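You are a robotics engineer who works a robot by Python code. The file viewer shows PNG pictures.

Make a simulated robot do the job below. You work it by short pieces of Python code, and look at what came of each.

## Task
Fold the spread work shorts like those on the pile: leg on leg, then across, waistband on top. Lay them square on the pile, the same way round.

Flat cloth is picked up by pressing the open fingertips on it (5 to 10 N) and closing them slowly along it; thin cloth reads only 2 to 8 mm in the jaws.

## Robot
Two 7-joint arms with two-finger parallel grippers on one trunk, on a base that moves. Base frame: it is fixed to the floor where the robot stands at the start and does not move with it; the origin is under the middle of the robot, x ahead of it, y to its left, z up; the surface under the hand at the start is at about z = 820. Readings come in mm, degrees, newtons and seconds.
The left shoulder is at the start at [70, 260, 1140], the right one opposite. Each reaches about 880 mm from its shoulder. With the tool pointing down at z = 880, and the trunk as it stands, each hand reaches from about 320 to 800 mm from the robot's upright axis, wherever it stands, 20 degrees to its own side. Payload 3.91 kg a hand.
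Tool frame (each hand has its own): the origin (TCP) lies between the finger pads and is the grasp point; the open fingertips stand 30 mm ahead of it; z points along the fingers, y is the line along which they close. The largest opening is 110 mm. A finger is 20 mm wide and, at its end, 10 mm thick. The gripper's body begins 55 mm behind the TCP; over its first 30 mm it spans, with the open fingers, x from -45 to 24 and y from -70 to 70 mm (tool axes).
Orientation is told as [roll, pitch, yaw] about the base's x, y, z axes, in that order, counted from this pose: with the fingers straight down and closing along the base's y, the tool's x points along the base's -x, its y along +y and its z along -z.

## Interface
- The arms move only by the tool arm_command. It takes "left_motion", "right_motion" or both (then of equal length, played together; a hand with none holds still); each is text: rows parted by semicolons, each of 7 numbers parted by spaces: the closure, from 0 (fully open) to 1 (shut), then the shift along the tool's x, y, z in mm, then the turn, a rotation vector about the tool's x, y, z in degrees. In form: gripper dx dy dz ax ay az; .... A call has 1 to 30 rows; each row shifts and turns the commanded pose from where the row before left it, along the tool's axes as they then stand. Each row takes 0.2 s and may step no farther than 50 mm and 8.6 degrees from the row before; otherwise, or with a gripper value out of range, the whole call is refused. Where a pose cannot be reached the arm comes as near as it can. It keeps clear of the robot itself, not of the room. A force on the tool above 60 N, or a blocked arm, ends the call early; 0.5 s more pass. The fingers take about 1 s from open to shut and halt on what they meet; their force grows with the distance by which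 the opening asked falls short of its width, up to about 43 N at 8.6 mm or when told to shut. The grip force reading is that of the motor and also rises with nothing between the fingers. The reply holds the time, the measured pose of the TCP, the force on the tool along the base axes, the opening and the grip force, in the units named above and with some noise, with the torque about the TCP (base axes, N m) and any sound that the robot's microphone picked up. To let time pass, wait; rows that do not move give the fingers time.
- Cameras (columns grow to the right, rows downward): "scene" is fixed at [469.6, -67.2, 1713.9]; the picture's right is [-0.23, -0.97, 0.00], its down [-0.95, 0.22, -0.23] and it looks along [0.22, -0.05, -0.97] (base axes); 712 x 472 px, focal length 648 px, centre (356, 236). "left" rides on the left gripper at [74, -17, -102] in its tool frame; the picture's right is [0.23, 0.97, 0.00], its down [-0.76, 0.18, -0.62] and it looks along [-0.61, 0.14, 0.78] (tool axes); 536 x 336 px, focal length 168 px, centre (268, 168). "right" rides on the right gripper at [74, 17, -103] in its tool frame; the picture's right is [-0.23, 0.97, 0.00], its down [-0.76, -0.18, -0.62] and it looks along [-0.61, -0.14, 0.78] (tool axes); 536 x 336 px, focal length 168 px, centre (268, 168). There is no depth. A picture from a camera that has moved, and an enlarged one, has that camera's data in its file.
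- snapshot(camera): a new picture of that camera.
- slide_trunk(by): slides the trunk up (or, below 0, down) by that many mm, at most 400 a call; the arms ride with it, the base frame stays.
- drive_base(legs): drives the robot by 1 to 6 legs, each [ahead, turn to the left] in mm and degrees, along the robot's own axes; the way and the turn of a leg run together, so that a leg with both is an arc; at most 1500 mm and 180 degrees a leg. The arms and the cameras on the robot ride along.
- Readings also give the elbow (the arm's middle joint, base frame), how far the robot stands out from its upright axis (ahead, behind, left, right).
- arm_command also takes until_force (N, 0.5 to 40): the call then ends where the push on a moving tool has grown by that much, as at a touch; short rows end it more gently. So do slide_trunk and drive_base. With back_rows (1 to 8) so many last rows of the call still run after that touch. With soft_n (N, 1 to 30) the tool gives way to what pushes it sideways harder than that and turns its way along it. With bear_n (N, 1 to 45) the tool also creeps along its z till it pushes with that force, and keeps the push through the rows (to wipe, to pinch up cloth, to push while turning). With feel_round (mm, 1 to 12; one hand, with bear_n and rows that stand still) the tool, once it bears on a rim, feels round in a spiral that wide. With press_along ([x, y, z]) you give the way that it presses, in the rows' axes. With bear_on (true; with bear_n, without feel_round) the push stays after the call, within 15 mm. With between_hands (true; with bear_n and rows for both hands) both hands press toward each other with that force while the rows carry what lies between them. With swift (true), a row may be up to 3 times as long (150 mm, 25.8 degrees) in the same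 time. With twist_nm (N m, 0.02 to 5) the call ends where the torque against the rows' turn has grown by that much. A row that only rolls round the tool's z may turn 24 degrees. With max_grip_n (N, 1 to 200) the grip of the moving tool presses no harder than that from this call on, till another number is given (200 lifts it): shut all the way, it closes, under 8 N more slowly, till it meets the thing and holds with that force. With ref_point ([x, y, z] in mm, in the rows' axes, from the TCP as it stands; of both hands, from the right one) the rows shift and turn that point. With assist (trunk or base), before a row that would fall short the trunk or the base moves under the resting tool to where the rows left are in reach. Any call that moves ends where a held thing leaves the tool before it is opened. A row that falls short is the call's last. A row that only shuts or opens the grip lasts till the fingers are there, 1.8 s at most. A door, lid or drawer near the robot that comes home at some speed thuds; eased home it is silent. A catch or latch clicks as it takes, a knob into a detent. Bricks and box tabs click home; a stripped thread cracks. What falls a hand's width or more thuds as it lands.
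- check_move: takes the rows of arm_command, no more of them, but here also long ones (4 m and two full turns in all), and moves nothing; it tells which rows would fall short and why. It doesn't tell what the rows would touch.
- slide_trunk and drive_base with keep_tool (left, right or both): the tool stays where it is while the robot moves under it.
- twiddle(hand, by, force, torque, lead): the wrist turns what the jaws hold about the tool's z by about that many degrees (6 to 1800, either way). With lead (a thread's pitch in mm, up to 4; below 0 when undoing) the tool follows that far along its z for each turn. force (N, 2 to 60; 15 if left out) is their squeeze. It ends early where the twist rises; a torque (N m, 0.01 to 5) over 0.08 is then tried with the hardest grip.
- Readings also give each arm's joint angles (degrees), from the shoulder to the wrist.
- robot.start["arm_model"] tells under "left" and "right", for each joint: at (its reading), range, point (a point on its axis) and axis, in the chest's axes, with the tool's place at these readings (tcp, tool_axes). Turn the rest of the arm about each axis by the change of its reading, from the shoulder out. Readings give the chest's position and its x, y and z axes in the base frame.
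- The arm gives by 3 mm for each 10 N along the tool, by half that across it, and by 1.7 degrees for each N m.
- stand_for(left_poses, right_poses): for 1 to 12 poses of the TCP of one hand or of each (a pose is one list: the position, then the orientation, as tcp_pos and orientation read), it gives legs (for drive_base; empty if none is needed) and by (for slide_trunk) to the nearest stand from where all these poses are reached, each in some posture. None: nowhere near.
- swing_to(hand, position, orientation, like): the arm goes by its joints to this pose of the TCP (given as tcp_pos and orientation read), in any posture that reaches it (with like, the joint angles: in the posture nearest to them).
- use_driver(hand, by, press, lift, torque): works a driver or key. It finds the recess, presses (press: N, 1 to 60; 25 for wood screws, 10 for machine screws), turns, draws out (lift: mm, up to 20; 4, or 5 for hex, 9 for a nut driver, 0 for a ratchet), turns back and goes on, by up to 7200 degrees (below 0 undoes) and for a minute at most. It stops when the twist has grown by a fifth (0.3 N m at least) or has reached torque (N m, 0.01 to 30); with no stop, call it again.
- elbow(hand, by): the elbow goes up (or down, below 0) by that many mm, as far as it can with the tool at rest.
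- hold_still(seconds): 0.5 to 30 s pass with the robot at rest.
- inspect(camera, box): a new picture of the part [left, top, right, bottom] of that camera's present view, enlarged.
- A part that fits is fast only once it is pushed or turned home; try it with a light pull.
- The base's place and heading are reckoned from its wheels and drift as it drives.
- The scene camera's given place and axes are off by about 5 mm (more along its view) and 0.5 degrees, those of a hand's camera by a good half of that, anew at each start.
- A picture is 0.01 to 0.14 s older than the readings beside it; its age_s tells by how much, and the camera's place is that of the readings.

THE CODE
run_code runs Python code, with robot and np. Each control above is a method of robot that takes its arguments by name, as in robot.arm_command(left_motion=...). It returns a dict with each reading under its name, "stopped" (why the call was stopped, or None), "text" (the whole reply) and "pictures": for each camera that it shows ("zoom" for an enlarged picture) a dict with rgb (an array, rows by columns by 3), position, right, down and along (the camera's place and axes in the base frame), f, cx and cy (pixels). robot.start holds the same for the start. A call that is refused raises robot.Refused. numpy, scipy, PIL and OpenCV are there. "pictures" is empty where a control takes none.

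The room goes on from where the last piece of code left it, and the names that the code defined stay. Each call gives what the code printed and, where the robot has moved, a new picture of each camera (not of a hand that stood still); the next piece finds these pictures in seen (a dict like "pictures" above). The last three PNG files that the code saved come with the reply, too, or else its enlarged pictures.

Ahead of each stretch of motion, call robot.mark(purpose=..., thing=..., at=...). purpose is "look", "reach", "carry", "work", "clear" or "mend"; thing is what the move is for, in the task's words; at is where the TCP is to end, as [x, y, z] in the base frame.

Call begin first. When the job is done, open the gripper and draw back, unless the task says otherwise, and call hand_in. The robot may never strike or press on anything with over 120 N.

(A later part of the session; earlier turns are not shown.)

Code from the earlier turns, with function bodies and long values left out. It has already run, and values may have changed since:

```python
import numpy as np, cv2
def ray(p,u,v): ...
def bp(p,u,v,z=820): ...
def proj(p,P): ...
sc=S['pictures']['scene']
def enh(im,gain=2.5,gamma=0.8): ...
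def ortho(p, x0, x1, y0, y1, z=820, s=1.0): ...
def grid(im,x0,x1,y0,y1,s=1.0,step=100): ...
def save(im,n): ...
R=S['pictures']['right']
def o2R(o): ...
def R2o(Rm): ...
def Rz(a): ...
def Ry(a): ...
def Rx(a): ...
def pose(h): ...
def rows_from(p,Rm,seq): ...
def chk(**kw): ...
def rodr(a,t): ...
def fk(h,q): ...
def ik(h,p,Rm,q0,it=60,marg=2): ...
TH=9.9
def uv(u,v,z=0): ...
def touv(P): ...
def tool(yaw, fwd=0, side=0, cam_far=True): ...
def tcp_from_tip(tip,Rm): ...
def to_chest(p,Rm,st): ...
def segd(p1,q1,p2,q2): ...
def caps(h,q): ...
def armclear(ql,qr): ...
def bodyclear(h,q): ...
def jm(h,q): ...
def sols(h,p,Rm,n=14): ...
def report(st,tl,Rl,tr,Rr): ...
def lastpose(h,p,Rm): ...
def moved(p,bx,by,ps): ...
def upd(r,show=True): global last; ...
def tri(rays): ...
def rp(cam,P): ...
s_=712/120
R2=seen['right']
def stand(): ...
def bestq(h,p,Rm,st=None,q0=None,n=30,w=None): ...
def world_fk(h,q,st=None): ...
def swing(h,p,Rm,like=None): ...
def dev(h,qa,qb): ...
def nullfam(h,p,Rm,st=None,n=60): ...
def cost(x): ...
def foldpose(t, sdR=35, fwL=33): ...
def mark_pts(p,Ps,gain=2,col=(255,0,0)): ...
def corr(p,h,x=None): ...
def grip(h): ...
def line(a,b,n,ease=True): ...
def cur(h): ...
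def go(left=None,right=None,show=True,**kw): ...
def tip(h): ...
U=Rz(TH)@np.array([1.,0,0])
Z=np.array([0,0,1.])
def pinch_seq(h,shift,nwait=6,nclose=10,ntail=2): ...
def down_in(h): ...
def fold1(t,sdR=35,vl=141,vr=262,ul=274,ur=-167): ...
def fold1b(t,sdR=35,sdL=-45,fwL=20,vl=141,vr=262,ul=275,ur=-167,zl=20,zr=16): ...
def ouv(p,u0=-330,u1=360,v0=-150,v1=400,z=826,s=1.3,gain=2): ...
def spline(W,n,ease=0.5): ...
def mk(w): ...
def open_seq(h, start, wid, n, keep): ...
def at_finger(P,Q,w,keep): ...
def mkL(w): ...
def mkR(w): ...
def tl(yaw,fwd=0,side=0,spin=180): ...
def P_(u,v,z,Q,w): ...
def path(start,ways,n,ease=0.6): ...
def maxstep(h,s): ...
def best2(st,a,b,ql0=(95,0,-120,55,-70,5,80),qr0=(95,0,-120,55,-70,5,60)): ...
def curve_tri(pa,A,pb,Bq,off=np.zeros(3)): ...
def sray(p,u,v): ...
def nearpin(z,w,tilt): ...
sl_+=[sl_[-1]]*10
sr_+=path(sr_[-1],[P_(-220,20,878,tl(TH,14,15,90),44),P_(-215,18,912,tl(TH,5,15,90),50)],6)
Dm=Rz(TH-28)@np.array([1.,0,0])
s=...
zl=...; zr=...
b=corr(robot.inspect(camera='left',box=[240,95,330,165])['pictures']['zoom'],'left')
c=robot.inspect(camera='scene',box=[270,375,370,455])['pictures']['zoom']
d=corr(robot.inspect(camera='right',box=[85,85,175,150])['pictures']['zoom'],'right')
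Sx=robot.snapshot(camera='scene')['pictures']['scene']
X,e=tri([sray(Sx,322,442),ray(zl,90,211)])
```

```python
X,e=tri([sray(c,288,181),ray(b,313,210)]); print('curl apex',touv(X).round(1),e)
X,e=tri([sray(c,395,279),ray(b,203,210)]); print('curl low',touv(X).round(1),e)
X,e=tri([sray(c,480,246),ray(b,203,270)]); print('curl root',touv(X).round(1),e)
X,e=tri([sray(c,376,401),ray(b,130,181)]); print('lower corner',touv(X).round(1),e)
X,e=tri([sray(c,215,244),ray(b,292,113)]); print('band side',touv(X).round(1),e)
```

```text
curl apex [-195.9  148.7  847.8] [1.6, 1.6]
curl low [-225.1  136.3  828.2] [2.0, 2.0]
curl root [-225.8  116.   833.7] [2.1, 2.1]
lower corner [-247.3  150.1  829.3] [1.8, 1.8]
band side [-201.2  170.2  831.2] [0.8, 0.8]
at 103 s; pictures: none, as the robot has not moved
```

```python
QS=tl(TH-35,0,-6,270); QL3=tl(TH,-4,-10,270); QR3=tl(TH,-4,10,90)
s=path(cur('left'),[P_(-180,135,880,tl(TH-30,2,-6,270),10),P_(-167,122,842,QS,4),P_(-175,129,833,QS,4)],10)
s+=path(s[-1],[P_(-203,153,831,QS,4),P_(-236,181,828,QS,4),P_(-246,190,845,QS,4)],10,ease=0.3)
s+=path(s[-1],[P_(-215,205,885,tl(TH-25,0,-7,270),20),P_(-60,232,895,tl(TH-5,-3,-10,270),66),P_(1,235,880,QL3,70)],10)
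sr_=path(cur('right'),[P_(-100,25,905,tl(TH,0,12,90),64),P_(-2,35,885,QR3,70)],12); sr_+=[sr_[-1]]*18
c_=chk(left=s,right=sr_); print(maxstep('left',s),maxstep('right',sr_),c_)
if c_.startswith('every'):
    robot.mark(purpose='mend',thing='curled waistband corner',at=s[19][1].round().tolist())
    r=go(left=s[:20],right=sr_[:20],show=False); print(r['stopped'],r['left_wrist_force'])
    robot.mark(purpose='reach',thing='fold edge of the folded shorts',at=s[-1][1].round().tolist())
    r=go(left=s[20:]); print(tip('left'),tip('right'))
    a=robot.inspect(camera='scene',box=[110,180,470,472])['pictures']['zoom']; save(ouv(a,u1=120,u0=-330,v0=-100,v1=400,s=1.8,z=832),'a.png')
    zl=corr(robot.inspect(camera='left',box=[170,40,390,200])['pictures']['zoom'],'left'); save(enh(zl['rgb'],2.5),'b.png')
    zr=corr(robot.inspect(camera='right',box=[150,40,370,200])['pictures']['zoom'],'right'); save(enh(zr['rgb'],3),'c.png')
```

```text
(np.float64(40.3), np.float64(4.6)) (np.float64(24.4), np.float64(1.3)) every row is in reach
None [-0.3, 0.3, 0.1]
stopped: None
left [638.3, 116.0, 907.6] [-4.2, -9.9, -80.1] F [-0.5, -0.2, 0.0] w 70.1 0.0 q [106.9, 11.0, -121.5, 73.0, -58.8, 31.4, 70.9]
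right [672.2, -92.9, 914.0] [3.8, -9.8, 99.8] F [0.1, 0.9, 0.6] w 69.8 0.0 q [104.5, 4.8, -118.9, 60.6, -66.1, 34.9, 54.1]
base [34.5, -49.7, 4.8] chest [36.3, -52.3, 1139.2] t 109.7
["left joints allow a turn about the tool's z of: [260.0, -110.0]"]
[6.000e-01 2.360e+02 8.781e+02] [ -1.7  34.6 884.5]
at 110 s; pictures: scene, right, left, a.png, b.png, c.png
```

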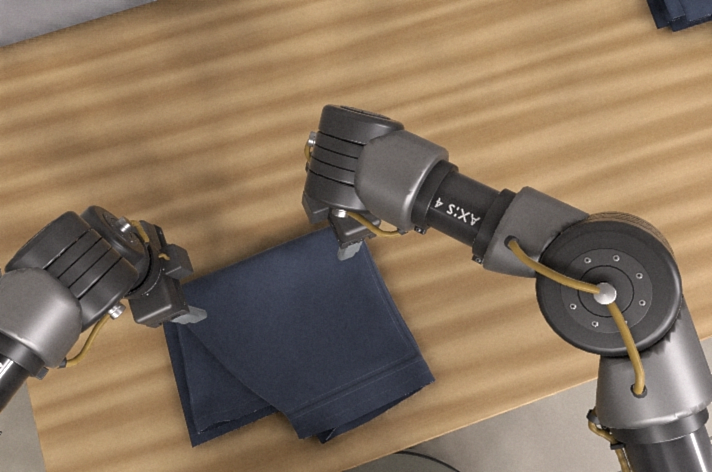

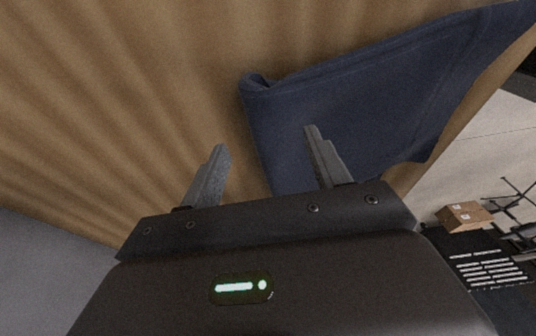

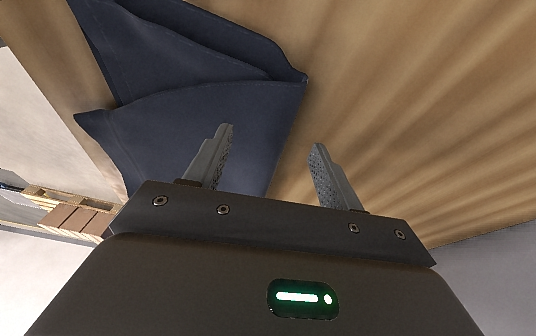

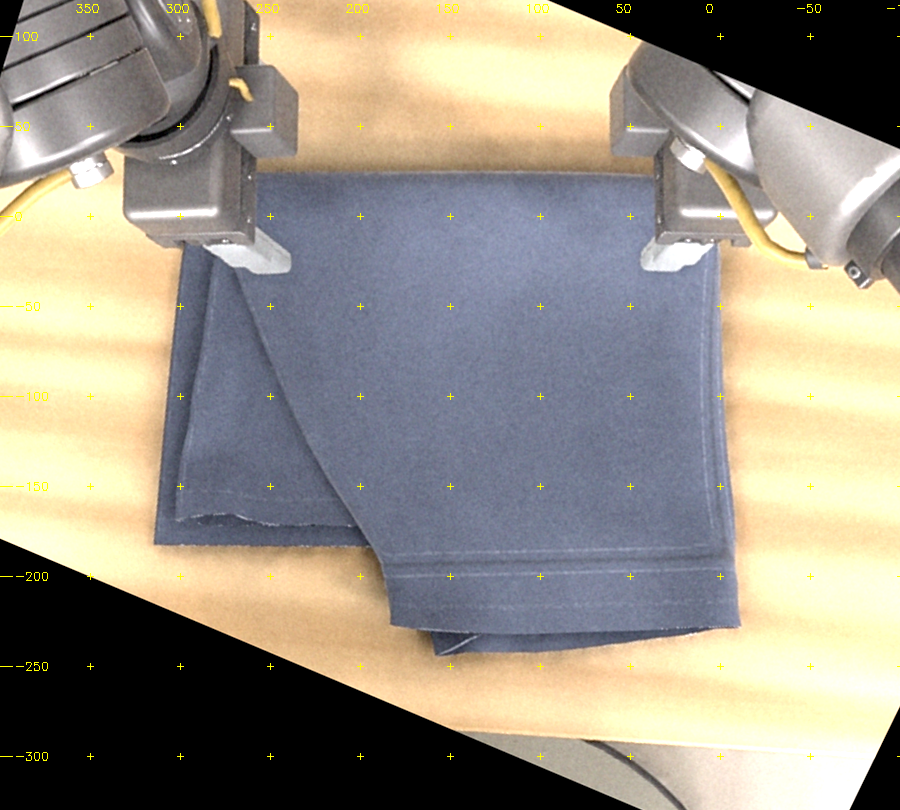

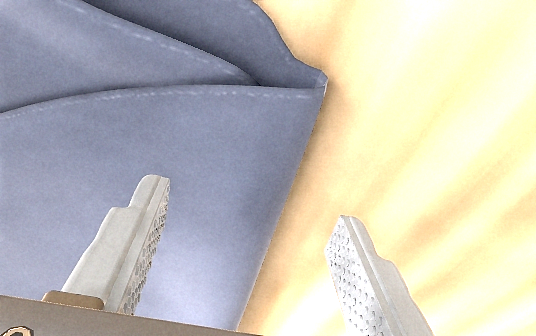

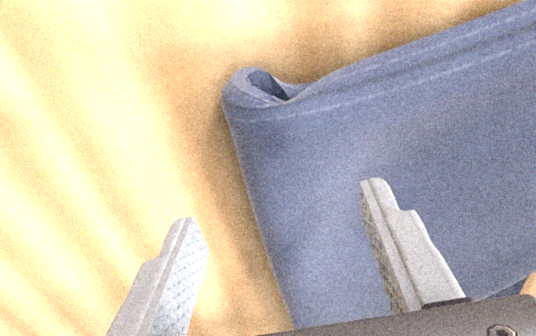

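```python
Sx=seen['scene']
for q in [(326,85),(290,180),(240,328)]: print('L',[touv(bp(zl,*q,zz)).round(0).tolist() for zz in (828,836)])
for q in [(221,97),(250,200),(288,328)]: print('R',[touv(bp(zr,*q,zz)).round(0).tolist() for zz in (830,840)])
print('top leg edge',touv(bp(zl,255,80,826)).round(),'top layer edge',touv(bp(zl,200,86,830)).round(),touv(bp(zl,120,92,830)).round())
print('right end loop',touv(bp(zr,250,68,823)).round(),touv(bp(zr,250,108,842)).round())
```

```text
L [[18.0, 275.0, 828.0], [17.0, 278.0, 836.0]]
L [[18.0, 225.0, 828.0], [16.0, 230.0, 836.0]]
L [[21.0, 75.0, 828.0], [20.0, 87.0, 836.0]]
R [[14.0, -1.0, 830.0], [12.0, -4.0, 840.0]]
R [[17.0, 59.0, 830.0], [15.0, 52.0, 840.0]]
R [[24.0, 201.0, 830.0], [22.0, 186.0, 840.0]]
top leg edge [-13. 269. 826.] top layer edge [-36. 262. 830.] [-72. 250. 830.]
right end loop [ -3.  -7. 823.] [  1.   3. 842.]
at 110 s; pictures: none, as the robot has not moved
```

```python
def pinL(z,w,t): return at_finger(uv(-31,228,z),tl(TH,-t,-10,270),w,-U)
def pinR(z,w,t): return at_finger(uv(-33,38,z),tl(TH,-t,10,90),w,-U)
def pseq(f):
    s=[f(837,68,3.5)]*7+[f(837,w,t) for w,t in zip(np.linspace(68,10,13)[1:],np.linspace(3.5,8,13)[1:])]
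    return s+[(1.0,)+s[-1][1:]]*3
s1l=path(cur('left'),[pinL(837,68,3.5)],5); s1r=path(cur('right'),[pinR(837,68,3.5)],5)
c_=chk(left=s1l+pseq(pinL),right=s1r+pseq(pinR)); print(c_)
if c_.startswith('every'):
    robot.mark(purpose='reach',thing='fold edge of the folded shorts',at=pseq(pinL)[-1][1].round().tolist())
    r=go(left=s1l,right=s1r,show=False); print(tip('left'),tip('right'),r['left_wrist_force'],r['right_wrist_force'])
    r=go(left=pseq(pinL),right=pseq(pinR),bear_n=8,press_along=[0.174,0,0.985]); print(tip('left'),tip('right'))
    a=robot.inspect(camera='scene',box=[110,180,470,472])['pictures']['zoom']; save(ouv(a,u1=120,u0=-330,v0=-100,v1=400,s=1.8,z=832),'a.png')
    zl=corr(robot.inspect(camera='left',box=[190,50,370,190])['pictures']['zoom'],'left'); save(enh(zl['rgb'],2.5),'b.png')
    zr=corr(robot.inspect(camera='right',box=[180,60,360,190])['pictures']['zoom'],'right'); save(enh(zr['rgb'],3),'c.png')
```

```text
every row is in reach
[  3.5 227.6 834.9] [  0.9  38.  835.1] [0.0, 0.3, 0.4] [0.2, 1.2, 0.6]
stopped: None
left [614.8, 102.1, 860.8] [-7.7, -10.1, -80.5] F [-0.8, -2.3, 10.3] w 7.4 37.5 q [101.5, 10.7, -120.2, 74.0, -58.3, 29.1, 71.3]
right [647.4, -92.8, 860.3] [7.4, -10.7, 100.2] F [1.7, 3.5, 8.5] w 9.6 42.7 q [98.8, 5.8, -117.7, 62.6, -65.1, 32.2, 54.2]
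base [34.4, -49.7, 4.8] chest [34.4, -52.6, 1139.2] t 115.7
["left joints allow a turn about the tool's z of: [260.0, -110.0]", "right joints allow a turn about the tool's z of: [130.0, -250.0]"]
[-26.8 226.3 831.5] [-28.   39.4 831.1]
at 116 s; pictures: scene, right, left, a.png, b.png, c.png
```

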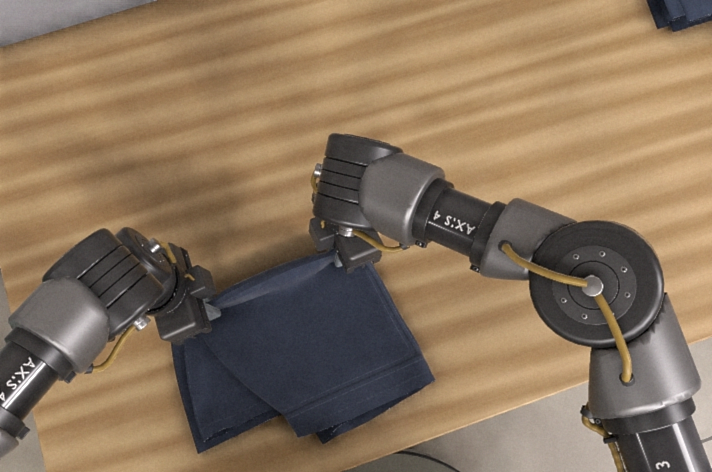

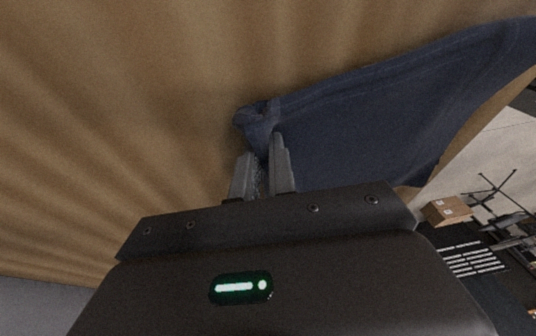

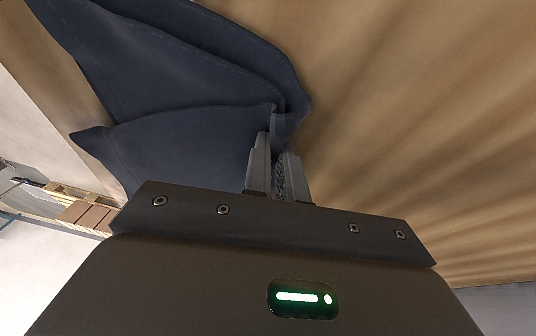

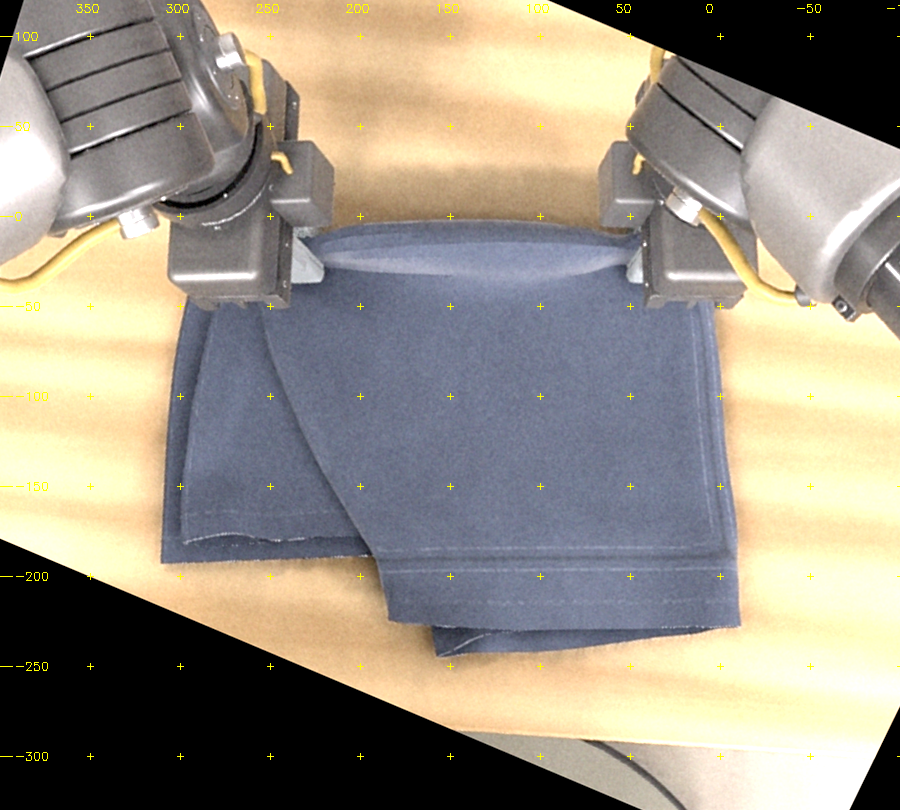

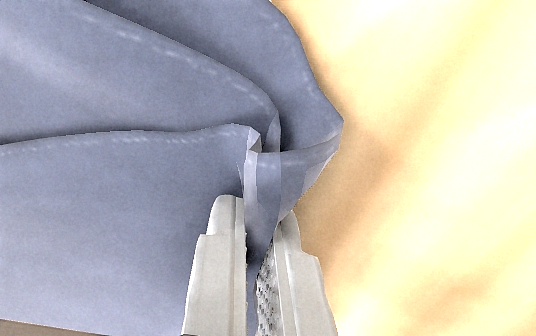

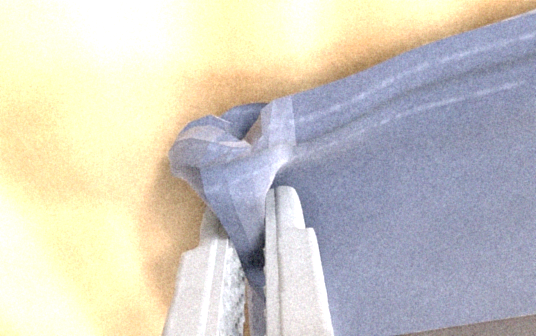

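```python
QL4=tl(TH,0,-12,270); QR4=tl(TH,0,12,90)
sl_=path(cur('left'),[P_(-34,227,870,tl(TH,-5,-10,270),0),P_(-70,227,935,tl(TH,-3,-11,270),0)],9)
sr_=path(cur('right'),[P_(-35,39,870,tl(TH,-5,10,90),0),P_(-71,39,935,tl(TH,-3,11,90),0)],9)
sl2=path(sl_[-1],[P_(-140,227,1020,QL4,0),P_(-175,227,1075,QL4,0),P_(-180,227,1125,QL4,0)],12)
sr2=path(sr_[-1],[P_(-140,39,1020,QR4,0),P_(-175,39,1075,QR4,0),P_(-180,39,1125,QR4,0)],12)
c_=chk(left=sl_+sl2,right=sr_+sr2); print(c_)
robot.mark(purpose='carry',thing='folded shorts to the pile',at=[1040,-690,912])
r=go(left=sl_,right=sr_); print(tip('left'),tip('right'))
zl=corr(robot.inspect(camera='left',box=[60,0,380,200])['pictures']['zoom'],'left'); save(enh(zl['rgb'],2.5),'b.png')
zr=corr(robot.inspect(camera='right',box=[160,0,480,200])['pictures']['zoom'],'right'); save(enh(zr['rgb'],3),'c.png')
```

```text
every row is in reach
stopped: None
left [570.3, 96.3, 959.3] [-3.0, -10.7, -80.0] F [-0.1, -1.7, -0.5] w 7.1 37.1 q [112.2, 17.9, -111.9, 94.2, -62.7, 24.4, 84.2]
right [602.9, -99.7, 960.6] [3.4, -10.3, 100.0] F [0.0, 3.4, -0.8] w 9.0 39.9 q [108.5, 14.8, -106.7, 85.0, -71.1, 26.1, 67.1]
base [34.5, -49.7, 4.8] chest [36.2, -52.2, 1139.4] t 118.0
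["left joints allow a turn about the tool's z of: [270.0, -90.0]", "right joints allow a turn about the tool's z of: [110.0, -260.0]"]
[-69.1 227.8 929.9] [-71.   40.1 931.1]
at 118 s; pictures: scene, right, left, b.png, c.png
```

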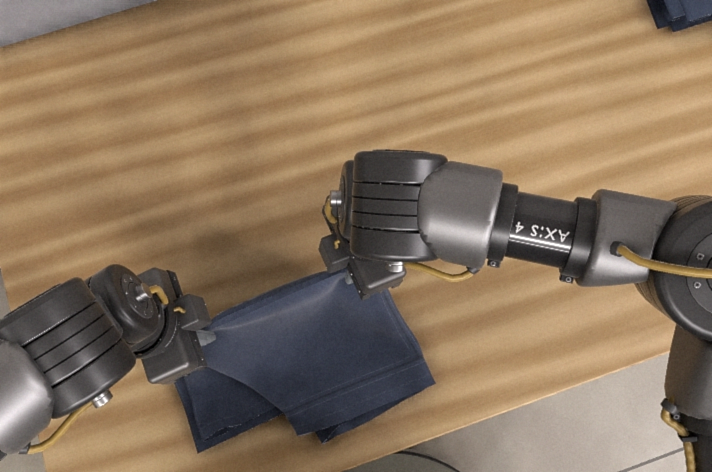

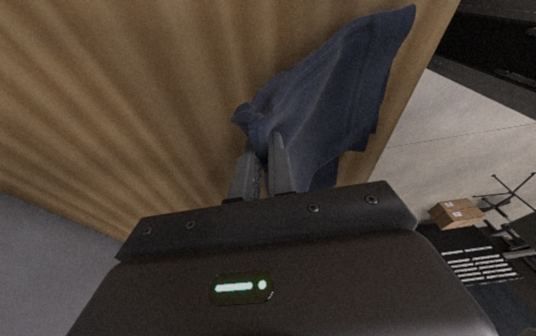

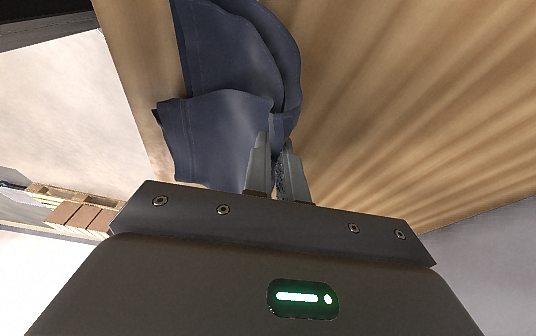

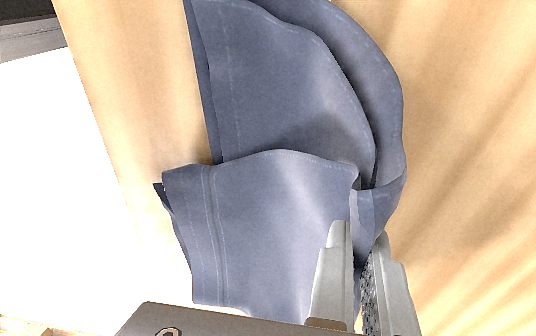

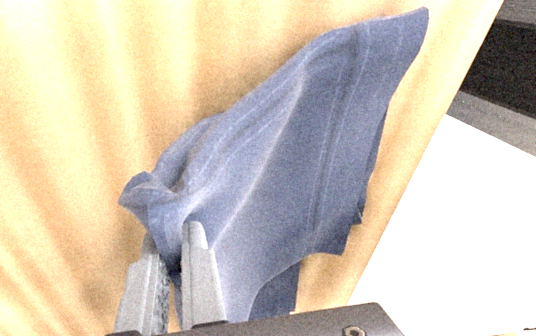

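```python
sl2=path(cur('left'),[P_(-135,226.5,1015,QL4,0),P_(-172,226.5,1070,QL4,0),P_(-178,226.5,1125,QL4,0)],12)
sr2=path(cur('right'),[P_(-135,40,1015,QR4,0),P_(-172,40,1070,QR4,0),P_(-178,40,1125,QR4,0)],12)
r=go(left=sl2,right=sr2); print(tip('left'),tip('right'))
zl=corr(robot.inspect(camera='left',box=[170,0,380,200])['pictures']['zoom'],'left'); save(enh(zl['rgb'],2.5),'b.png')
zr=corr(robot.inspect(camera='right',box=[160,0,370,200])['pictures']['zoom'],'right'); save(enh(zr['rgb'],3),'c.png')
```

```text
stopped: None
left [461.3, 76.8, 1155.0] [-0.2, -12.0, -80.3] F [0.0, -1.2, -0.8] w 7.1 36.4 q [134.0, 22.8, -96.8, 109.9, -70.5, 40.5, 101.3]
right [494.8, -119.7, 1153.9] [-0.1, -12.1, 99.9] F [-0.3, 2.5, -0.5] w 9.0 39.7 q [134.9, 23.1, -101.8, 106.1, -69.4, 43.1, 86.1]
base [34.4, -49.7, 4.8] chest [35.7, -52.0, 1139.2] t 121.1
["left joints allow a turn about the tool's z of: [280.0, -70.0]", "right joints allow a turn about the tool's z of: [80.0, -270.0]"]
[-178.4  226.7 1125.7] [-179.    39.9 1124.6]
at 122 s; pictures: scene, right, left, b.png, c.png
```

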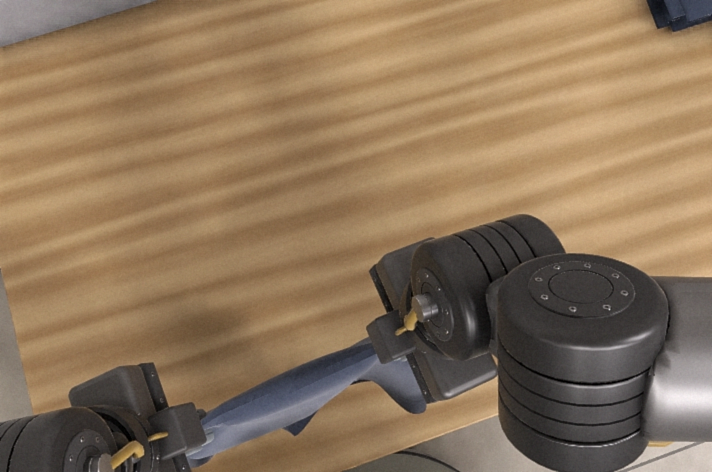

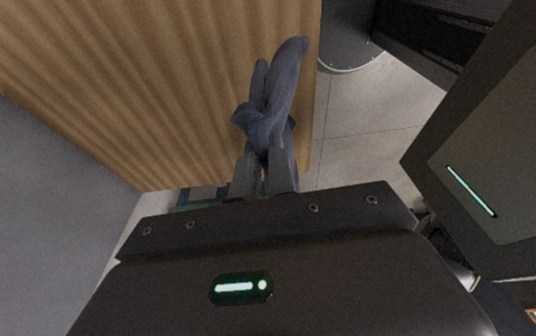

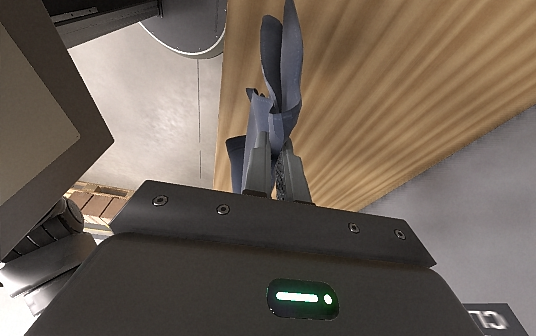

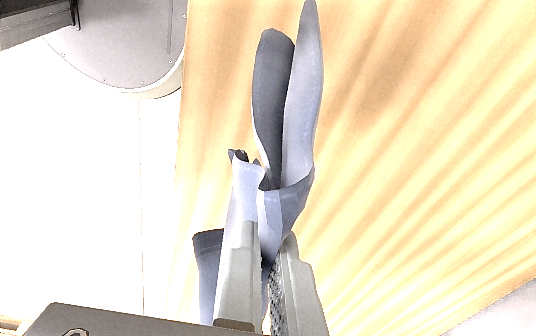

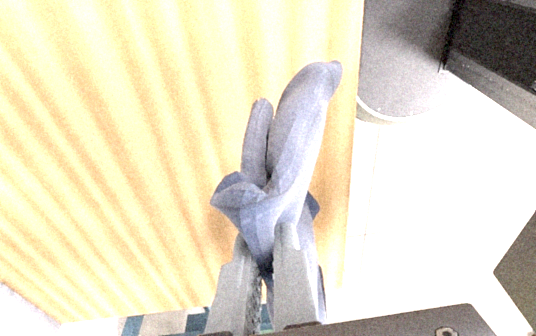

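```python
Lk=corr(seen['left'],'left');Rk=corr(seen['right'],'right')
st=stand(); A=Rz(-st[2]); o0=np.array([st[0],st[1],0]); Mi=np.diag([1,-1,1.])
def rr(p,u,v,mir=False):
    o,d=ray(p,u,v); o=A@(o-o0); d=A@d
    return (Mi@o,Mi@d) if mir else (o,d)
print('chest corner',tri([rr(Lk,113,143,True),rr(Rk,400,162)]))
print('chest inner',tri([rr(Lk,79,137,True),rr(Rk,428,160)]))
for q in [(140,22),(160,45),(200,58),(222,50)]: print('base L',[(A@(bp(Lk,*q,zz)-o0)).round().tolist() for zz in (200,300)])
for q in [(320,62),(345,71),(382,52)]: print('base R',[(A@(bp(Rk,*q,zz)-o0)).round().tolist() for zz in (200,300)])
print('table edge',(A@(bp(Lk,226,0,820)-o0)).round(),(A@(bp(Lk,214,185,820)-o0)).round())
print('leg',bp(corr(R,'right'),161,99,0).round(),bp(corr(R,'right'),158,96,0).round(),'table corner',bp(corr(R2,'right'),76,189,820).round())
# hanging edge positions
Sx=seen['scene']
X,e=tri([sray(Sx,297,436),ray(Lk,248,88)]); print('waist corner',X,touv(X).round(),e)
X,e=tri([sray(Sx,424,410),ray(Rk,307,38),ray(Lk,226,140)]); print('waist centre corner',X,touv(X).round(),e)
```

```text
chest corner (array([162.1, 134.1, 992.2]), [4.1, 4.1])
chest inner (array([ 148.3,   89. , 1029.3]), [4.6, 4.6])
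base L [[-188.0, -188.0, 200.0], [-130.0, -152.0, 300.0]]
base L [[-109.0, -260.0, 200.0], [-60.0, -217.0, 300.0]]
base L [[95.0, -255.0, 200.0], [125.0, -213.0, 300.0]]
base L [[208.0, -178.0, 200.0], [227.0, -144.0, 300.0]]
base R [[152.0, 183.0, 200.0], [180.0, 146.0, 300.0]]
base R [[1.0, 252.0, 200.0], [43.0, 208.0, 300.0]]
base R [[-181.0, 183.0, 200.0], [-121.0, 146.0, 300.0]]
table edge [326. 116. 820.] [ 343. -505.  820.]
leg [  523. -1096.     0.] [  501. -1104.     0.] table corner [  477. -1135.   820.]
waist corner [430.6   6.5 920.7] [-221.  169.  921.] [0.5, 0.5]
waist centre corner [ 421.4 -143.7  917.4] [-256.   23.  917.] [4.3, 2.0, 3.0]
at 122 s; pictures: none, as the robot has not moved
```

```python
robot.mark(purpose='carry',thing='folded shorts to the pile',at=[1040,-690,912])
r=upd(robot.drive_base(legs=[[0,-82],[645,0],[190,79]])); print(r['text'].split('\n')[0])
zl=corr(robot.inspect(camera='left',box=[236,0,536,230])['pictures']['zoom'],'left'); save(enh(zl['rgb'],2),'b.png')
zr=corr(robot.inspect(camera='right',box=[0,0,300,230])['pictures']['zoom'],'right'); save(enh(zr['rgb'],2.5),'c.png')
```

```text
stopped: None
left [775.3, -644.9, 1154.7] [-0.2, -12.2, -79.8] F [0.1, -1.9, -0.8] w 6.8 35.6 q [133.8, 23.0, -96.6, 110.0, -70.6, 40.3, 101.5]
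right [809.8, -841.5, 1153.5] [-0.1, -12.1, 99.9] F [0.3, 3.5, -1.0] w 8.1 36.0 q [134.7, 23.2, -101.6, 106.1, -69.6, 43.0, 86.2]
base [349.8, -775.5, 5.1] chest [349.7, -775.8, 1139.2] t 134.1
clock: 134.1
at 135 s; pictures: scene, right, left, b.png, c.png
```

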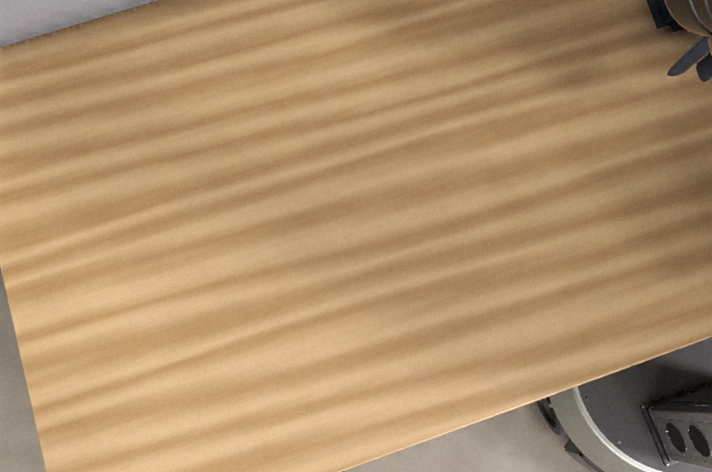

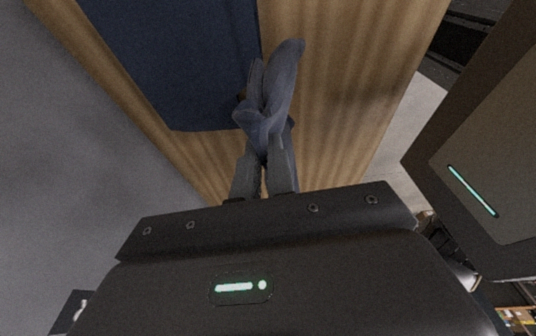

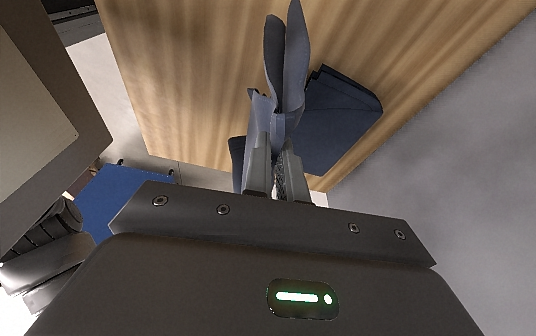

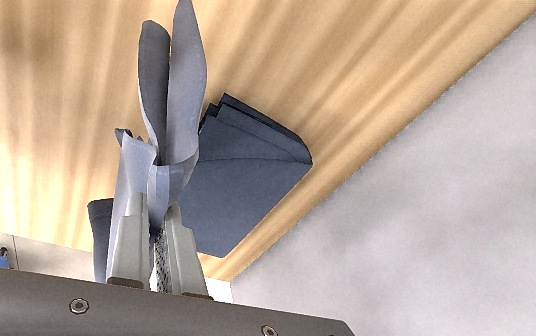

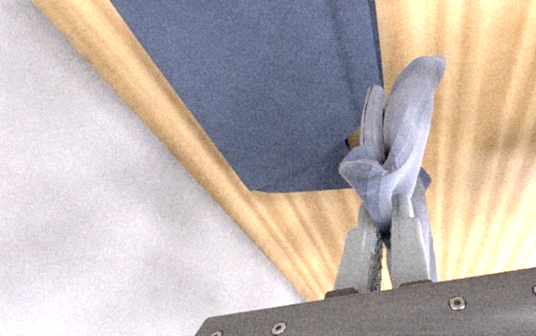

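```python
zl=corr(robot.inspect(camera='left',box=[280,50,400,190])['pictures']['zoom'],'left')
zr=corr(robot.inspect(camera='right',box=[60,0,290,150])['pictures']['zoom'],'right')
B=(740,1180,-1020,-560)
save(np.hstack([grid(enh(ortho(zl,*B,z=866,s=1.5),2.5),*B,s=1.5,step=50),grid(enh(ortho(zr,*B,z=866,s=1.5),3),*B,s=1.5,step=50)]),'a.png')
save(enh(zl['rgb'],2.8),'b.png'); save(enh(zr['rgb'],3.2),'c.png')
```

```text
at 135 s; pictures: a.png, b.png, c.png
```

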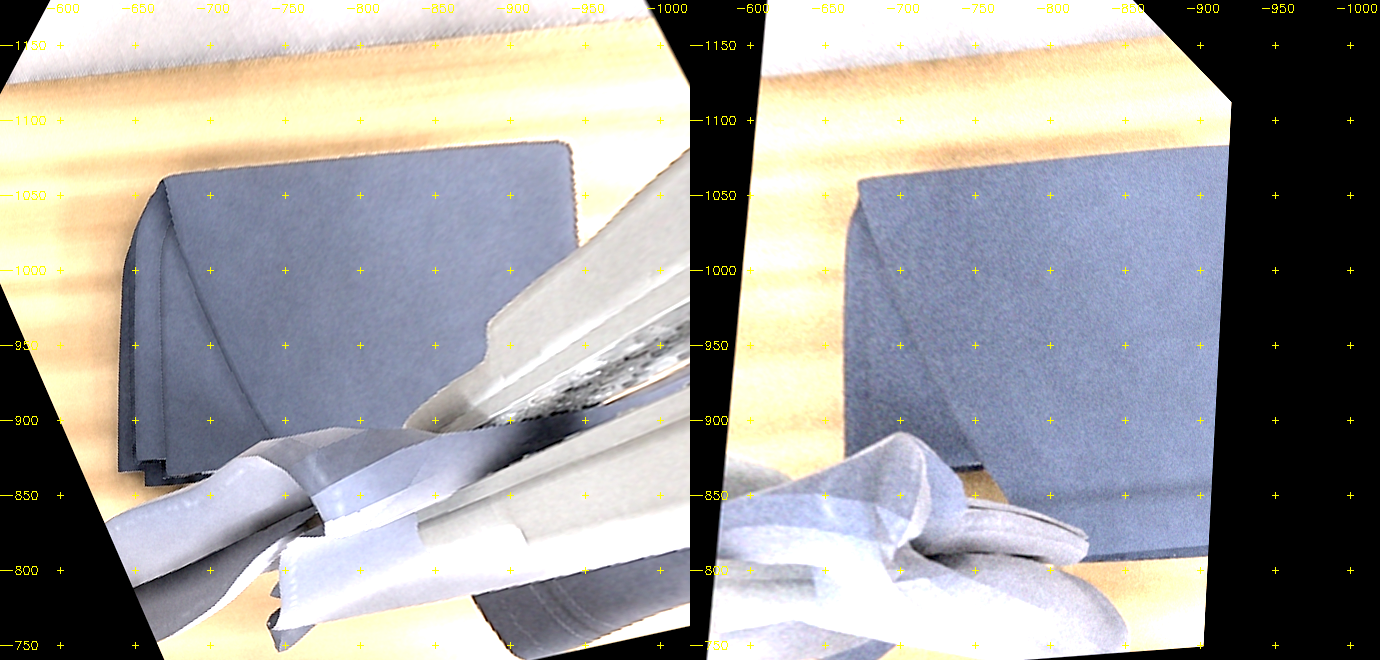

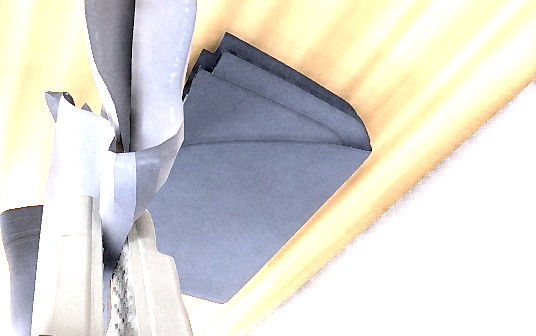

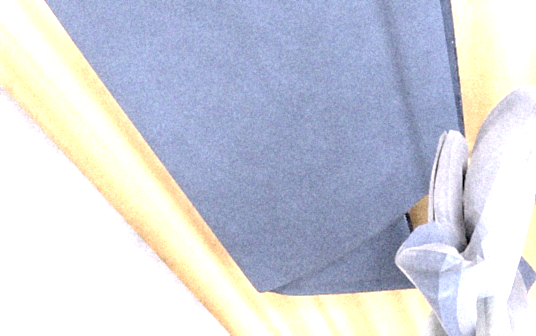

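```python
PA=5.1; P0=np.array([1086.,-941,0]); Ua=Rz(PA)@np.array([1.,0,0]); Vb=Rz(PA)@np.array([0,1.,0])
def ab(a,b,z): return P0+a*Ua+b*Vb+z*Z
def toab(P): return Rz(-PA)@(np.array(P,float)-P0)
def Pp(a,b,z,Q,w=0): return (1-w/110,tcp_from_tip(ab(a,b,z),Q),Q)
def tipab(h): p,Q=pose(h); return toab(p+30*Q[:,2]).round(1)
print(tipab('left'),tipab('right'))
def QLp(f): return tl(PA,f,-11,270)
def QRp(f): return tl(PA,f,11,90)
bL,bR=229.5,44
W=[(-240,1100,0),(-226,1068,0),(-207,1034,0),(-162,986,0),(-110,936,0),(-70,902,-1),(-52,888,-2)]
sl_=path(cur('left'),[Pp(a_,bL,z_,QLp(f)) for a_,z_,f in W],28,ease=0.7)
sr_=path(cur('right'),[Pp(a_,bR,z_,QRp(f)) for a_,z_,f in W],28,ease=0.7)
print(maxstep('left',sl_),chk(left=sl_+[Pp(20,bL,885,QLp(10))],right=sr_+[Pp(20,bR,885,QRp(10))]))
```

```text
[-282.7  316.2 1125.4] [-266.7  129.9 1124.2]
(np.float64(20.4), np.float64(0.8)) every row is in reach
at 135 s; pictures: scene
```

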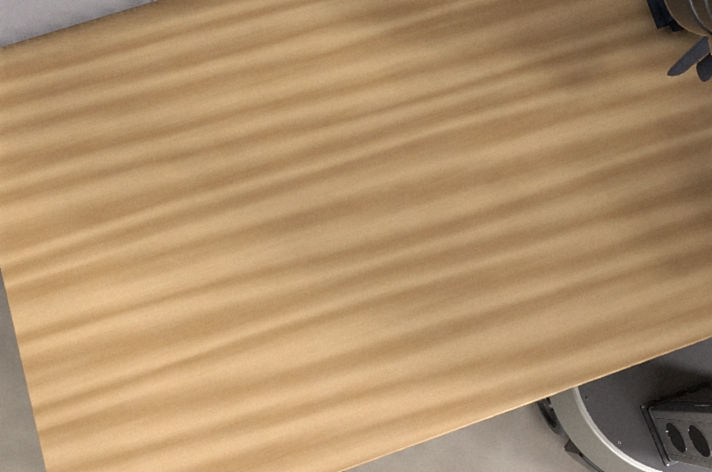

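```python
W=[(-247,1108,0),(-228,1070,0),(-207,1034,0),(-162,986,0)]
def pp(h,b,Qf):
    s=path(cur(h),[Pp(W[0][0],b,W[0][1],Qf(0))],10,ease=1.0)
    return s+path(s[-1],[Pp(a_,b,z_,Qf(f)) for a_,z_,f in W[1:]],16,ease=0.7)
sl_=pp('left',bL,QLp); sr_=pp('right',bR,QRp)
robot.mark(purpose='carry',thing='folded shorts onto the pile',at=Pp(-46,bL,879,QLp(0))[1].round().tolist())
r=go(left=sl_,right=sr_); print(tipab('left'),tipab('right'))
zl=corr(robot.inspect(camera='left',box=[140,0,440,200])['pictures']['zoom'],'left'); save(enh(zl['rgb'],2.8),'b.png')
zr=corr(robot.inspect(camera='right',box=[120,0,440,200])['pictures']['zoom'],'right'); save(enh(zr['rgb'],3.2),'c.png')
a=robot.inspect(camera='scene',box=[592,0,712,80])['pictures']['zoom']; save(enh(a['rgb'],2.5),'a.png')
```

```text
stopped: None
left [903.2, -721.9, 1015.6] [-0.1, -11.1, -84.7] F [-0.2, -0.2, -0.1] w 6.8 35.0 q [117.1, 4.0, -110.1, 82.1, -63.3, 31.1, 83.6]
right [920.7, -917.4, 1015.4] [0.0, -11.1, 95.3] F [0.2, 1.1, -0.2] w 8.1 35.1 q [121.5, 27.1, -117.7, 95.5, -63.5, 30.7, 70.3]
base [349.8, -775.5, 5.1] chest [349.4, -776.3, 1139.0] t 141.0
["left joints allow a turn about the tool's z of: [280.0, -90.0]", "right joints allow a turn about the tool's z of: [100.0, -250.0]"]
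[-162.6  228.7  986.2] [-162.6   44.   986. ]
at 141 s; pictures: scene, right, left, b.png, c.png, a.png
```

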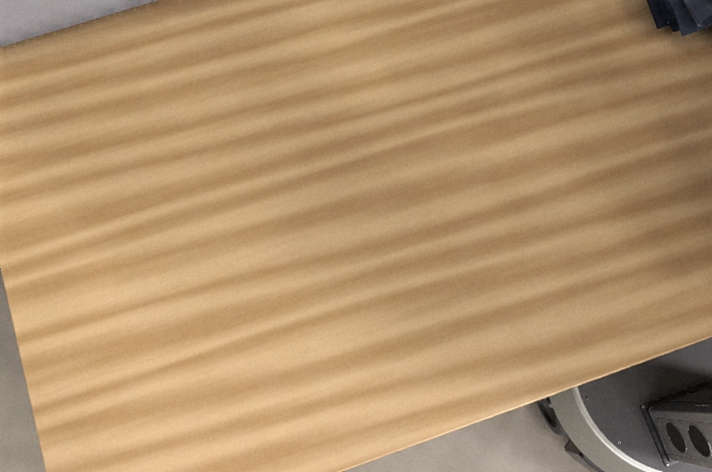

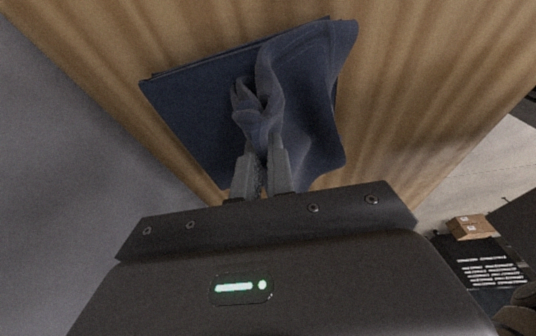

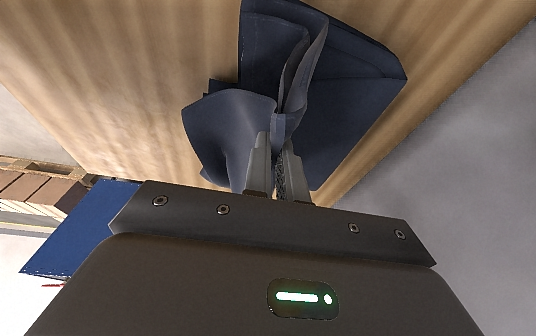

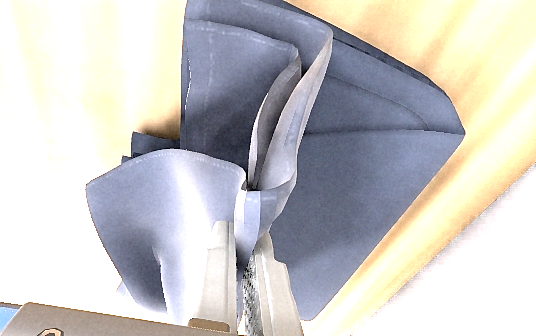

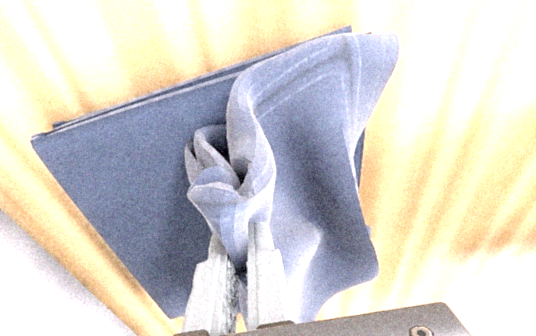

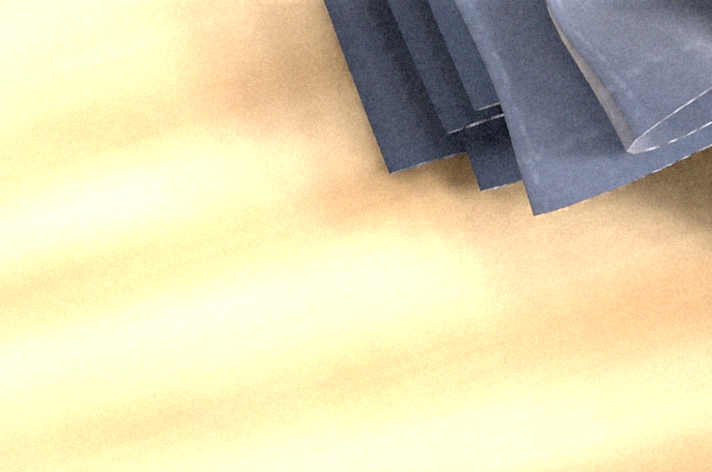

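```python
W=[(-110,936,0),(-70,902,-1),(-47,884,-3)]
sl_=path(cur('left'),[Pp(a_,bL,z_,QLp(f)) for a_,z_,f in W],16,ease=0.7)
sr_=path(cur('right'),[Pp(a_,bR,z_,QRp(f)) for a_,z_,f in W],16,ease=0.7)
r=go(left=sl_,right=sr_); print(tipab('left'),tipab('right'))
zl=corr(robot.inspect(camera='left',box=[40,0,400,220])['pictures']['zoom'],'left'); save(enh(zl['rgb'],2.8),'b.png')
zr=corr(robot.inspect(camera='right',box=[170,0,536,220])['pictures']['zoom'],'right'); save(enh(zr['rgb'],3.2),'c.png')
a=robot.inspect(camera='scene',box=[592,0,712,80])['pictures']['zoom']; save(enh(a['rgb'],2.5),'a.png')
```

```text
stopped: None
left [1019.3, -711.1, 916.6] [-2.6, -10.9, -85.1] F [-1.4, -1.8, 3.9] w 6.8 36.2 q [101.4, -15.4, -139.3, 32.3, -53.6, 57.4, 63.7]
right [1037.0, -907.2, 915.2] [3.1, -10.9, 94.8] F [-0.1, 2.5, 2.8] w 8.1 36.3 q [105.5, 9.2, -131.5, 52.3, -59.2, 45.2, 49.7]
base [349.8, -775.5, 5.1] chest [348.4, -776.3, 1139.0] t 145.1
["left joints allow a turn about the tool's z of: [250.0, -120.0]", "right joints allow a turn about the tool's z of: [140.0, -240.0]"]
[-47.4 229.3 887.2] [-47.4  43.7 885.8]
at 145 s; pictures: scene, right, left, b.png, c.png, a.png
```

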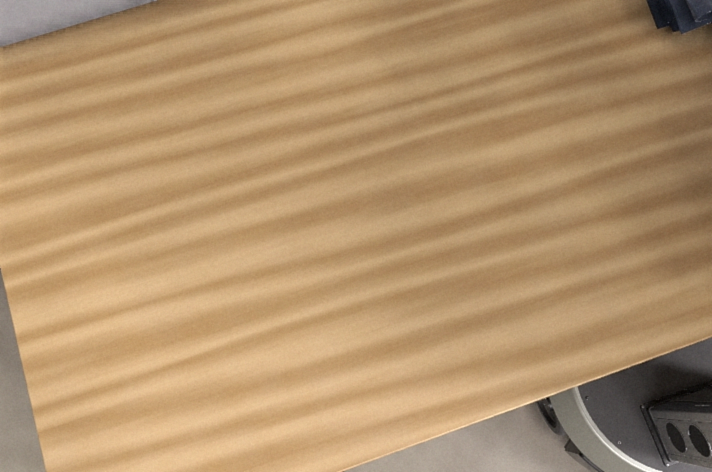

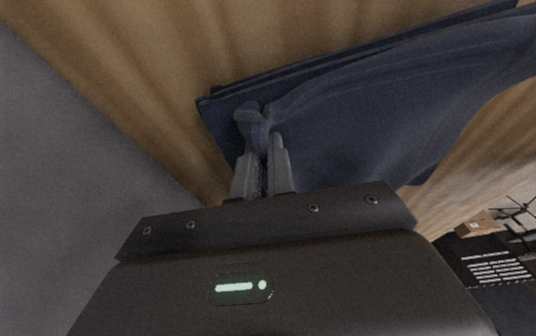

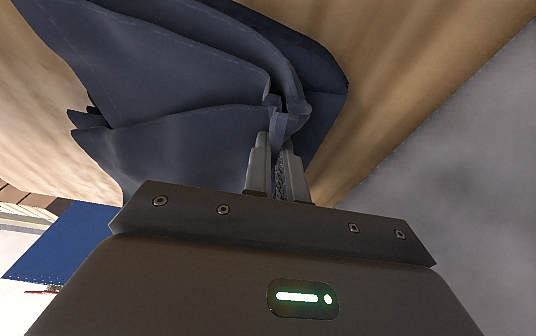

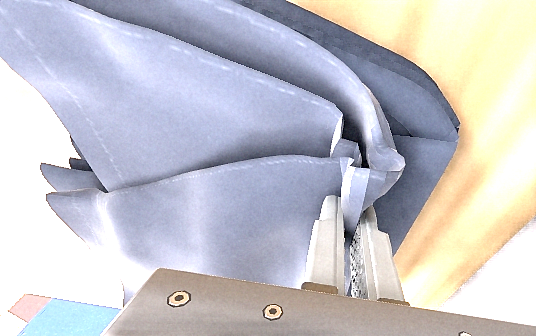

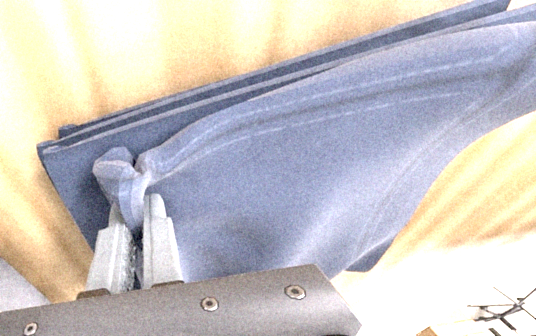

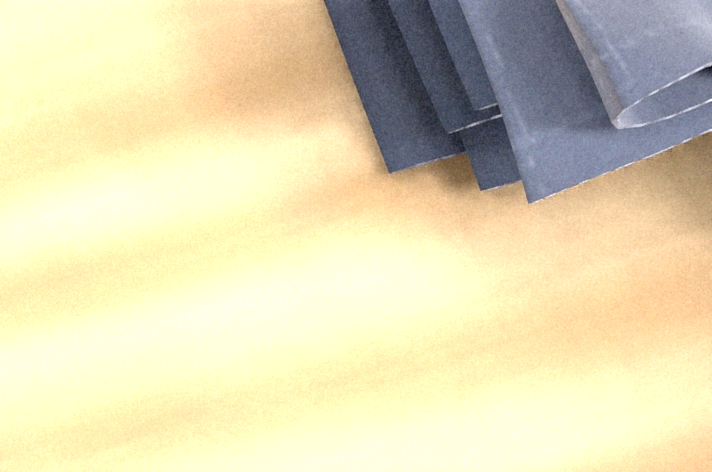

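```python
print('scene: pile E',toab(bp(a,477,109,855)).round(),'pile F',toab(bp(sc,592+572/s_,125/s_,860)).round(),'my hem',[toab(bp(a,528,204,zz)).round().tolist() for zz in (866,876)],'my top hem',[toab(bp(a,618,126,zz)).round().tolist() for zz in (880,890)])
Rk=corr(seen['right'],'right'); Lk=corr(seen['left'],'left')
print('pile far right',[toab(bp(zr,38,148,zz)).round().tolist() for zz in (860,866,872)],'far left',[toab(bp(zl,459,135,zz)).round().tolist() for zz in (860,866,872)])
print('my right side',[toab(bp(zr,*q,884)).round().tolist() for q in [(150,152),(250,95),(400,48),(530,24)]])
print('pile right side',[toab(bp(zr,*q,864)).round().tolist() for q in [(150,117),(300,68),(500,14)]])
print('my waist corners',[toab(bp(zl,*q,880)).round().tolist() for q in [(47,196),(41,167)]])
```

```text
scene: pile E [-178.  317.  855.] pile F [-191.  300.  860.] my hem [[-210.0, 324.0, 866.0], [-214.0, 331.0, 876.0]] my top hem [[-203.0, 304.0, 880.0], [-207.0, 311.0, 890.0]]
pile far right [[1.0, 1.0, 860.0], [-1.0, -2.0, 866.0], [-4.0, -4.0, 872.0]] far left [[1.0, 276.0, 860.0], [-2.0, 278.0, 866.0], [-5.0, 280.0, 872.0]]
my right side [[-61.0, 7.0, 884.0], [-110.0, -7.0, 884.0], [-170.0, -10.0, 884.0], [-221.0, -5.0, 884.0]]
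pile right side [[-65.0, -1.0, 864.0], [-141.0, -5.0, 864.0], [-230.0, -5.0, 864.0]]
my waist corners [[-245.0, 181.0, 880.0], [-233.0, 206.0, 880.0]]
at 145 s; pictures: none, as the robot has not moved
```

```python
def rel(Qf,b,z): return [at_finger(ab(-51,b,z+3*min(1,2*k)),Qf(-3+6*k),7+68*k,-Ua) for k in np.linspace(0,1,9)[1:]]
sl_=rel(QLp,bL,887); sr_=rel(QRp,bR,886); sl_+=[sl_[-1]]*2; sr_+=[sr_[-1]]*2
c_=chk(left=sl_,right=sr_); print(c_)
if c_.startswith('every'):
    robot.mark(purpose='clear',thing='folded shorts, laid on the pile',at=sl_[-1][1].round().tolist())
    r=go(left=sl_,right=sr_); print(tipab('left'),tipab('right'))
    zl=corr(robot.inspect(camera='left',box=[160,40,380,200])['pictures']['zoom'],'left'); save(enh(zl['rgb'],2.8),'b.png')
    zr=corr(robot.inspect(camera='right',box=[170,50,390,210])['pictures']['zoom'],'right'); save(enh(zr['rgb'],3.2),'c.png')
```

```text
every row is in reach
stopped: None
left [1051.3, -706.8, 918.7] [2.7, -10.8, -84.9] F [-0.1, -0.1, 1.1] w 75.3 0.1 q [99.0, -17.7, -146.1, 24.4, -47.2, 59.7, 67.2]
right [1068.4, -904.7, 918.0] [-3.1, -11.1, 95.4] F [0.0, 1.1, 0.9] w 74.7 0.1 q [104.5, 8.6, -131.0, 48.2, -56.2, 41.8, 49.3]
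base [349.8, -775.5, 5.1] chest [349.3, -776.0, 1139.0] t 147.3
["left joints allow a turn about the tool's z of: [240.0, -110.0]", "right joints allow a turn about the tool's z of: [150.0, -240.0]"]
[-12.3 230.7 889.3] [-12.7  43.5 888.6]
at 147 s; pictures: scene, right, left, b.png, c.png
```

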